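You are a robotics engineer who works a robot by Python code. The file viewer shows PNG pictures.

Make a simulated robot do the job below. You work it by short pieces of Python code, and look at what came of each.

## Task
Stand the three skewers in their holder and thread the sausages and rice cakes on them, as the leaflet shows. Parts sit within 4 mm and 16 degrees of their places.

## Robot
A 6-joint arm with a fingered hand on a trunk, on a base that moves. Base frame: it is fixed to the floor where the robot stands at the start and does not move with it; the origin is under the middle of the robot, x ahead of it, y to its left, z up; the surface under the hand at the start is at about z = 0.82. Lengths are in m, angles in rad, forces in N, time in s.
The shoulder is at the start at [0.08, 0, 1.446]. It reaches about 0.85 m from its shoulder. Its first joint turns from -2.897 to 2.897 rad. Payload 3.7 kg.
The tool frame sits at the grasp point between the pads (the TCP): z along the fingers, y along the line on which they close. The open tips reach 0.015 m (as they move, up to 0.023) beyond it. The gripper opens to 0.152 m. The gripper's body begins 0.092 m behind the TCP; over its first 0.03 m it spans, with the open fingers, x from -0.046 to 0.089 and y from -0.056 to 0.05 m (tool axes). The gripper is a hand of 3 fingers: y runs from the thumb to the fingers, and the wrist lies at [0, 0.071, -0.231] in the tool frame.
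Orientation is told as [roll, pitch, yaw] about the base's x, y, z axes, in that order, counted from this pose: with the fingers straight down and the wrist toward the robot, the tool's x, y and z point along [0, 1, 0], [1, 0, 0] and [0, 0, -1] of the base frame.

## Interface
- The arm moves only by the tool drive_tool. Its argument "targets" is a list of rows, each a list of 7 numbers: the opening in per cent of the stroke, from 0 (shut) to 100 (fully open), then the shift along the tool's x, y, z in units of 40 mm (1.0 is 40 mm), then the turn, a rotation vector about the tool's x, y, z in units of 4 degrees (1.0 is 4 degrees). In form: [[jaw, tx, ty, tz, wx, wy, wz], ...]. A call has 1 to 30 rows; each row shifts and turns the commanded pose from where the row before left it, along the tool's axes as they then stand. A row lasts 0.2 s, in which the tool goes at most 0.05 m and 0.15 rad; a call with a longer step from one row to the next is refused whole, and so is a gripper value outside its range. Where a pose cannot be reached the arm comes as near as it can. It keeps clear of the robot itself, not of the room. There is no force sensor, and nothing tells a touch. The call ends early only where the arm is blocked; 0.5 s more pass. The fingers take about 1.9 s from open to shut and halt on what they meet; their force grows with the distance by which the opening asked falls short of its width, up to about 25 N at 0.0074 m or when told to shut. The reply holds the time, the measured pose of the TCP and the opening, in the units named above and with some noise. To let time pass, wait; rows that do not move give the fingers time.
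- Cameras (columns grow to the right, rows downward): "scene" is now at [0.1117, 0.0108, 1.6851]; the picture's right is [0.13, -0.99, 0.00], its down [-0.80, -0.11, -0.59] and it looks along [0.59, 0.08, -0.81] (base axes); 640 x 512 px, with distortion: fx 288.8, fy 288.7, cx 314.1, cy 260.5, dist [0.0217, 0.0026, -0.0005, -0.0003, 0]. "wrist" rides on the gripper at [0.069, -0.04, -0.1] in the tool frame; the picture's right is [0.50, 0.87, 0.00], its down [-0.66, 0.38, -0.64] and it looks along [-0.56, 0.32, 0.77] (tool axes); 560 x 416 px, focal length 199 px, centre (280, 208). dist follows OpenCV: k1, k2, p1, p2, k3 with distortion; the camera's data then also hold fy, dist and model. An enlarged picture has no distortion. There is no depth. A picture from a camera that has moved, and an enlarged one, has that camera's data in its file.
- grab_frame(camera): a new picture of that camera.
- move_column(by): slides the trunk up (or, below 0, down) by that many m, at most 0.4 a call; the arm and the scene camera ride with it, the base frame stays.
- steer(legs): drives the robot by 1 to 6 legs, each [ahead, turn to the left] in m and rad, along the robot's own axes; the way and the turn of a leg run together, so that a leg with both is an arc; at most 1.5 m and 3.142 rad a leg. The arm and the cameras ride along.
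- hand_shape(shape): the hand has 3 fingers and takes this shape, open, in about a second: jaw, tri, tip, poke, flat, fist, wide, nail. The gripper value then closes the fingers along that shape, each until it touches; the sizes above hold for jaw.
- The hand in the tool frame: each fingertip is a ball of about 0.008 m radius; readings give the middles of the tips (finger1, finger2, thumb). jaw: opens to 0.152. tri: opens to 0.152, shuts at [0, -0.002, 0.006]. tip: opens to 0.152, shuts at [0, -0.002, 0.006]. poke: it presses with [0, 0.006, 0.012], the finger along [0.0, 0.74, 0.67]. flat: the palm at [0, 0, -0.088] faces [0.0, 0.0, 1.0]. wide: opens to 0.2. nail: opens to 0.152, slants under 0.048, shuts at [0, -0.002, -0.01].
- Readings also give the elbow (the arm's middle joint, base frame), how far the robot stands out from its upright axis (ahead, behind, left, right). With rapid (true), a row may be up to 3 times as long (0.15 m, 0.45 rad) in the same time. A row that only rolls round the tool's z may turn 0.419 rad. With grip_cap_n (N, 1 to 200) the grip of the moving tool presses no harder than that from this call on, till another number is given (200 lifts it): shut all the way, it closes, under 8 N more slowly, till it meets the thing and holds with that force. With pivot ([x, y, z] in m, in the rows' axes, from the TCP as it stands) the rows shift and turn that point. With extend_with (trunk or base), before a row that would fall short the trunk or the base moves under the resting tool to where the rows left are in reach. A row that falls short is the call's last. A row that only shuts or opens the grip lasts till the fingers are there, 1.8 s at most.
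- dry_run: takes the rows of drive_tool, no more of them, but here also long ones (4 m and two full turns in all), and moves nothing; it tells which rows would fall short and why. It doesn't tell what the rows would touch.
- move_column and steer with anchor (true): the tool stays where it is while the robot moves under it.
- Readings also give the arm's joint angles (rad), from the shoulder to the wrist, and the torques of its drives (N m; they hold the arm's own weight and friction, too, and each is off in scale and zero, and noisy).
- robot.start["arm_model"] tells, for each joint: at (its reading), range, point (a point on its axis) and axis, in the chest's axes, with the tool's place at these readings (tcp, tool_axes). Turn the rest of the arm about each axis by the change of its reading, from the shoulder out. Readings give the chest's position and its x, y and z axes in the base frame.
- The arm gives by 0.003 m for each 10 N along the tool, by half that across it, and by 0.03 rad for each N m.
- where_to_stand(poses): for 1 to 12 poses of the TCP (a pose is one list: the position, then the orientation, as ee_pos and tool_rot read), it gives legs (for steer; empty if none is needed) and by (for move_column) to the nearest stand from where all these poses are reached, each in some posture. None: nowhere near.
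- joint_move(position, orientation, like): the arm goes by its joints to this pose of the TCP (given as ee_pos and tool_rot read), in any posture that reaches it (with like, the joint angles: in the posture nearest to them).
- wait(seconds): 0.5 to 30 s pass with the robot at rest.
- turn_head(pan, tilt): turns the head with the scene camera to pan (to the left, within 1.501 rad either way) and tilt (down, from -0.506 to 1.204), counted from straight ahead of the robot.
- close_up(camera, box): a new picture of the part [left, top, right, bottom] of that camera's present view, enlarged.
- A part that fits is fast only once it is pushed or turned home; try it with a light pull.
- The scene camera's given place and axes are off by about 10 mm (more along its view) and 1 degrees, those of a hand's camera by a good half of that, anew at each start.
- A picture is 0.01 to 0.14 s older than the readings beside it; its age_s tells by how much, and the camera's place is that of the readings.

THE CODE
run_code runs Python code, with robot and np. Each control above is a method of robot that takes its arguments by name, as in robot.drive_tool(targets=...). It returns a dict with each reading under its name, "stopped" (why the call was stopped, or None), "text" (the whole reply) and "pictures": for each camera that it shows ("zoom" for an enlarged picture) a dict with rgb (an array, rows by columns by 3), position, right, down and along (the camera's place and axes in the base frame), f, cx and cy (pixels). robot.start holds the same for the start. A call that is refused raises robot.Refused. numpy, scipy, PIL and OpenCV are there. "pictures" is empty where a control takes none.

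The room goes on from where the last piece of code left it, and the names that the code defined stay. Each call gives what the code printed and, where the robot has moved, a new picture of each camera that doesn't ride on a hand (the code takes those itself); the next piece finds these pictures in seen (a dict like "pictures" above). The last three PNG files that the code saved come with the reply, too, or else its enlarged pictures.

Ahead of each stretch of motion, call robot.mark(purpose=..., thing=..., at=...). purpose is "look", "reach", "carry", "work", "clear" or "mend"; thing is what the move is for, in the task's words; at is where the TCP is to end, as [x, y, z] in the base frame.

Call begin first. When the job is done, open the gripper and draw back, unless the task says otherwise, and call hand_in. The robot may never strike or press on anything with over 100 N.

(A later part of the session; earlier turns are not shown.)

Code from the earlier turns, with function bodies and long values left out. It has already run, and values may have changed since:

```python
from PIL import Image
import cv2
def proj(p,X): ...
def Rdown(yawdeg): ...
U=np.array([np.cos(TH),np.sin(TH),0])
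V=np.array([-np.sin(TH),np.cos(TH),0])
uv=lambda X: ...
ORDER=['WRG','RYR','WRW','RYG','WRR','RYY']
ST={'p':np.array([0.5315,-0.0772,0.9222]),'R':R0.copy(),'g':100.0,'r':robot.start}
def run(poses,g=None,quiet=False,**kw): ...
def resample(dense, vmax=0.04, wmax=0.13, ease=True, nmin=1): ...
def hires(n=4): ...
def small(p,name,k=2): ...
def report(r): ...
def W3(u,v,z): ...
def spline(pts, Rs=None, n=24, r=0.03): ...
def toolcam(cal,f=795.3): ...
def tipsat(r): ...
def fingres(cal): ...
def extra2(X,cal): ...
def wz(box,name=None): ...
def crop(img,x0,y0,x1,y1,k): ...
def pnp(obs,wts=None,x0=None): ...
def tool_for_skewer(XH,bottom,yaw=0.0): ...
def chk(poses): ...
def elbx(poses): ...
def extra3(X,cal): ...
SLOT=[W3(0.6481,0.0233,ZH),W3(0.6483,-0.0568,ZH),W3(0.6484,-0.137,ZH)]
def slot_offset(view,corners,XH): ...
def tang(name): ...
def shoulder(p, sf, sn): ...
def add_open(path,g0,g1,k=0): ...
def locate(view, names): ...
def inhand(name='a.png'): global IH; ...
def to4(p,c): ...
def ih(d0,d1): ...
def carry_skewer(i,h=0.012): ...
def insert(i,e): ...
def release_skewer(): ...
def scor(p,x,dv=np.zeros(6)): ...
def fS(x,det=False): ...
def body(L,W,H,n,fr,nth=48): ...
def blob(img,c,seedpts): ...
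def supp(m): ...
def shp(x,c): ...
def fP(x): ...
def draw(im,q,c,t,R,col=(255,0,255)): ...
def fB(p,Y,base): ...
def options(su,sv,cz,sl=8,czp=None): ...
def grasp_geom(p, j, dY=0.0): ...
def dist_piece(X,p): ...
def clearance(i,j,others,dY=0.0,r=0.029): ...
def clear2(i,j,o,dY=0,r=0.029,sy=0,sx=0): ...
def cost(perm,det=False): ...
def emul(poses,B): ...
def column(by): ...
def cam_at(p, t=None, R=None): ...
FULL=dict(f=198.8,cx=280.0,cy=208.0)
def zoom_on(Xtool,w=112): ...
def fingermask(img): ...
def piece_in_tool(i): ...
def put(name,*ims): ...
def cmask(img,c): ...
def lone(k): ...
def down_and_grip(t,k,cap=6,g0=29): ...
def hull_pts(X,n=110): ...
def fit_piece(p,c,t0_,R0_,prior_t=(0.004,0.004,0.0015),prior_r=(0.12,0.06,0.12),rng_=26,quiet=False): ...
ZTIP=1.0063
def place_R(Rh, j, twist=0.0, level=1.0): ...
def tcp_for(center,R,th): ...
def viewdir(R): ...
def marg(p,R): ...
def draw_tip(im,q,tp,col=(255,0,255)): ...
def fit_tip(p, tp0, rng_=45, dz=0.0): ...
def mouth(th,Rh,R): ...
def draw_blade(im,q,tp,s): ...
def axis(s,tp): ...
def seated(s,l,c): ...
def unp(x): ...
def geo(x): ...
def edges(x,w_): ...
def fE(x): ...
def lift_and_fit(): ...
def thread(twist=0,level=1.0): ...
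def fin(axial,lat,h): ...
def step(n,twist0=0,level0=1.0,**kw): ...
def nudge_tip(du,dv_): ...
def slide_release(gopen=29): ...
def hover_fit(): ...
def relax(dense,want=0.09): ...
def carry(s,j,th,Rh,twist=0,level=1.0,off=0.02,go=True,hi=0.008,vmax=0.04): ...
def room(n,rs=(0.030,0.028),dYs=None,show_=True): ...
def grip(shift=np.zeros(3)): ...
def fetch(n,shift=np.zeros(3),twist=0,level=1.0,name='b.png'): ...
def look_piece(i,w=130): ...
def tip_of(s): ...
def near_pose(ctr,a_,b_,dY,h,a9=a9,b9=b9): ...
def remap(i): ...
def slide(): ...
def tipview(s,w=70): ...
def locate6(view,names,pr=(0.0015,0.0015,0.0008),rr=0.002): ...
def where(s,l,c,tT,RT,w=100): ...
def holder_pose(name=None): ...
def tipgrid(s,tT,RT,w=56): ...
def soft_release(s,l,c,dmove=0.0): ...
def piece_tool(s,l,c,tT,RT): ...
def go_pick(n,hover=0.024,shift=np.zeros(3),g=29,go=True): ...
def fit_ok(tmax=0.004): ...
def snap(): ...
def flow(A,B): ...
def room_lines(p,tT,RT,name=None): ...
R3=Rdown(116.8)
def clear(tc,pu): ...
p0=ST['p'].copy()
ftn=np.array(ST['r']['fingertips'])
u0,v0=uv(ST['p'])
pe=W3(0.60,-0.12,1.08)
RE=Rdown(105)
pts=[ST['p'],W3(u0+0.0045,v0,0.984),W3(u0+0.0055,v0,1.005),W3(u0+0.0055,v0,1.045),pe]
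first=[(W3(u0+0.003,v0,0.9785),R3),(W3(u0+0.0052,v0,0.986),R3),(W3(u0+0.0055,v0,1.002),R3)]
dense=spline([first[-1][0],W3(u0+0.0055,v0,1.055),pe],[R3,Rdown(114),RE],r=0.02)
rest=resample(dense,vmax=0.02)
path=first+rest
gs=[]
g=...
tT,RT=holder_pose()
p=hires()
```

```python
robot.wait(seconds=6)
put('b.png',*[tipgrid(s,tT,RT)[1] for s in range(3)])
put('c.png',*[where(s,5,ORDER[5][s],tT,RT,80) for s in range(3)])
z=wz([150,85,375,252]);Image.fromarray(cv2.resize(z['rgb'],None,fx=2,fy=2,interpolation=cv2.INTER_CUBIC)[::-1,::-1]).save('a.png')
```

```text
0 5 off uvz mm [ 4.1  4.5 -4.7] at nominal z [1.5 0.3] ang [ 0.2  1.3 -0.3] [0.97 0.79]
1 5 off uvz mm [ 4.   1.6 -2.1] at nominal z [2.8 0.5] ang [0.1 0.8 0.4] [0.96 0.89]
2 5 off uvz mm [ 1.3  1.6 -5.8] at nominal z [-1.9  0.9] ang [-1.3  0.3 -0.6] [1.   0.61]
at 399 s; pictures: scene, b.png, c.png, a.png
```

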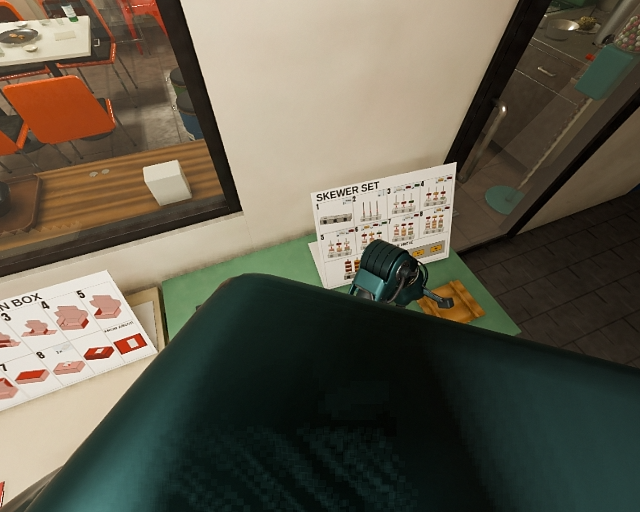

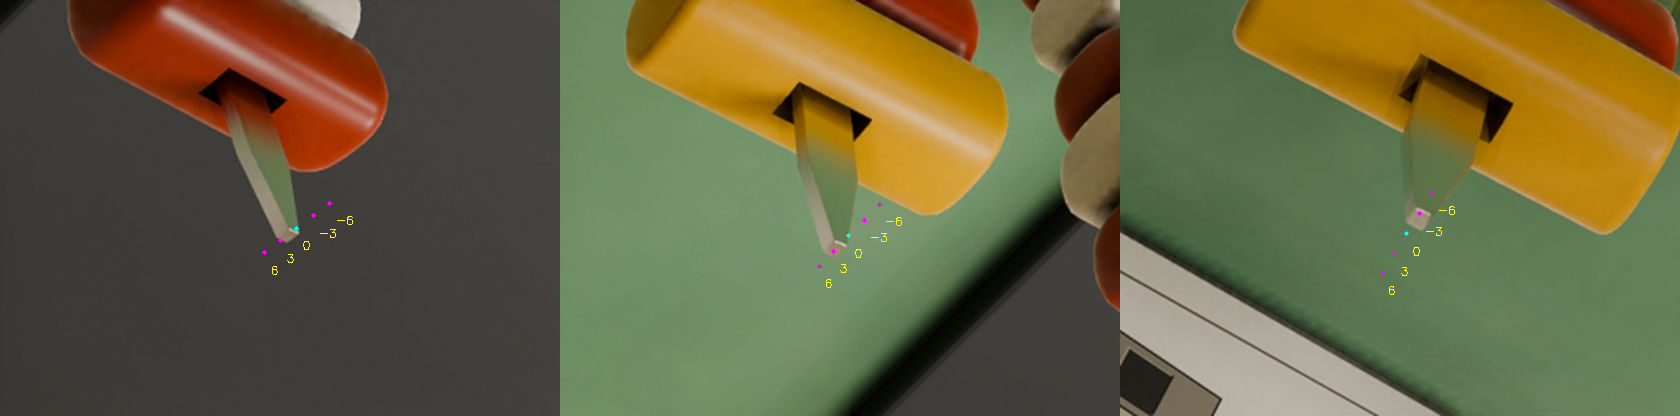

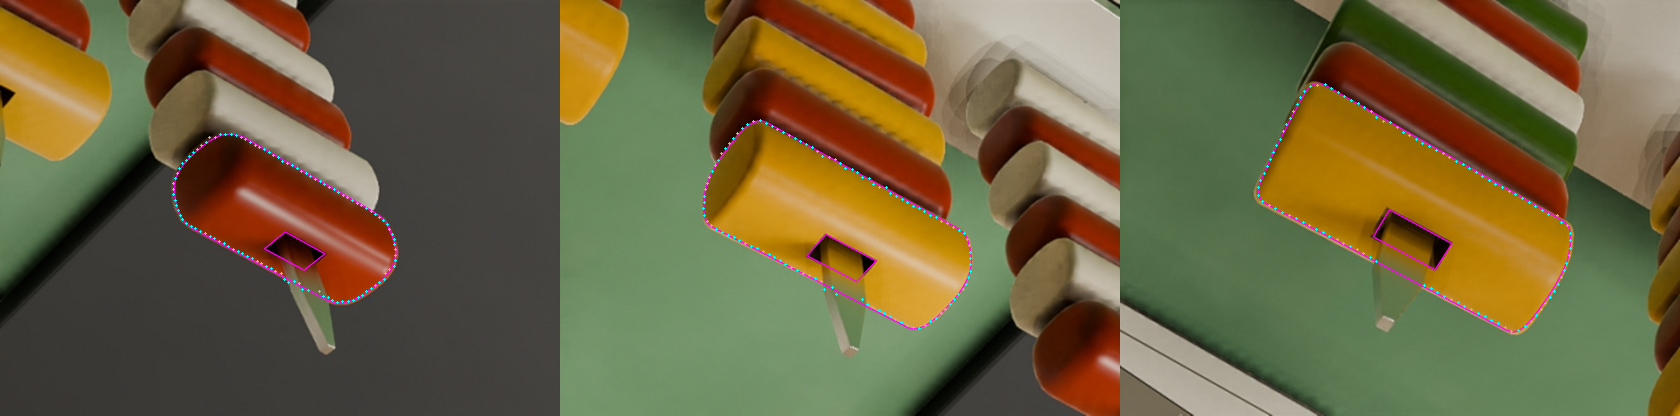

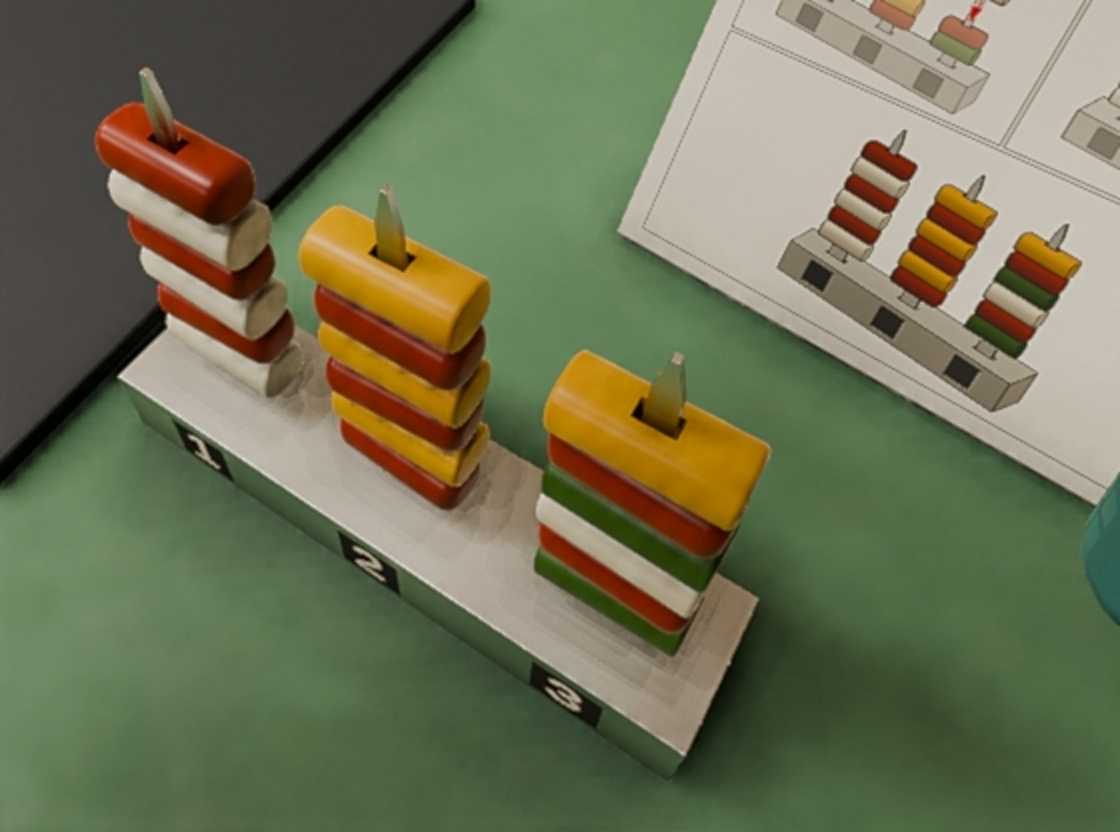

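Request:
hand_in()

```text
Handed in.
```

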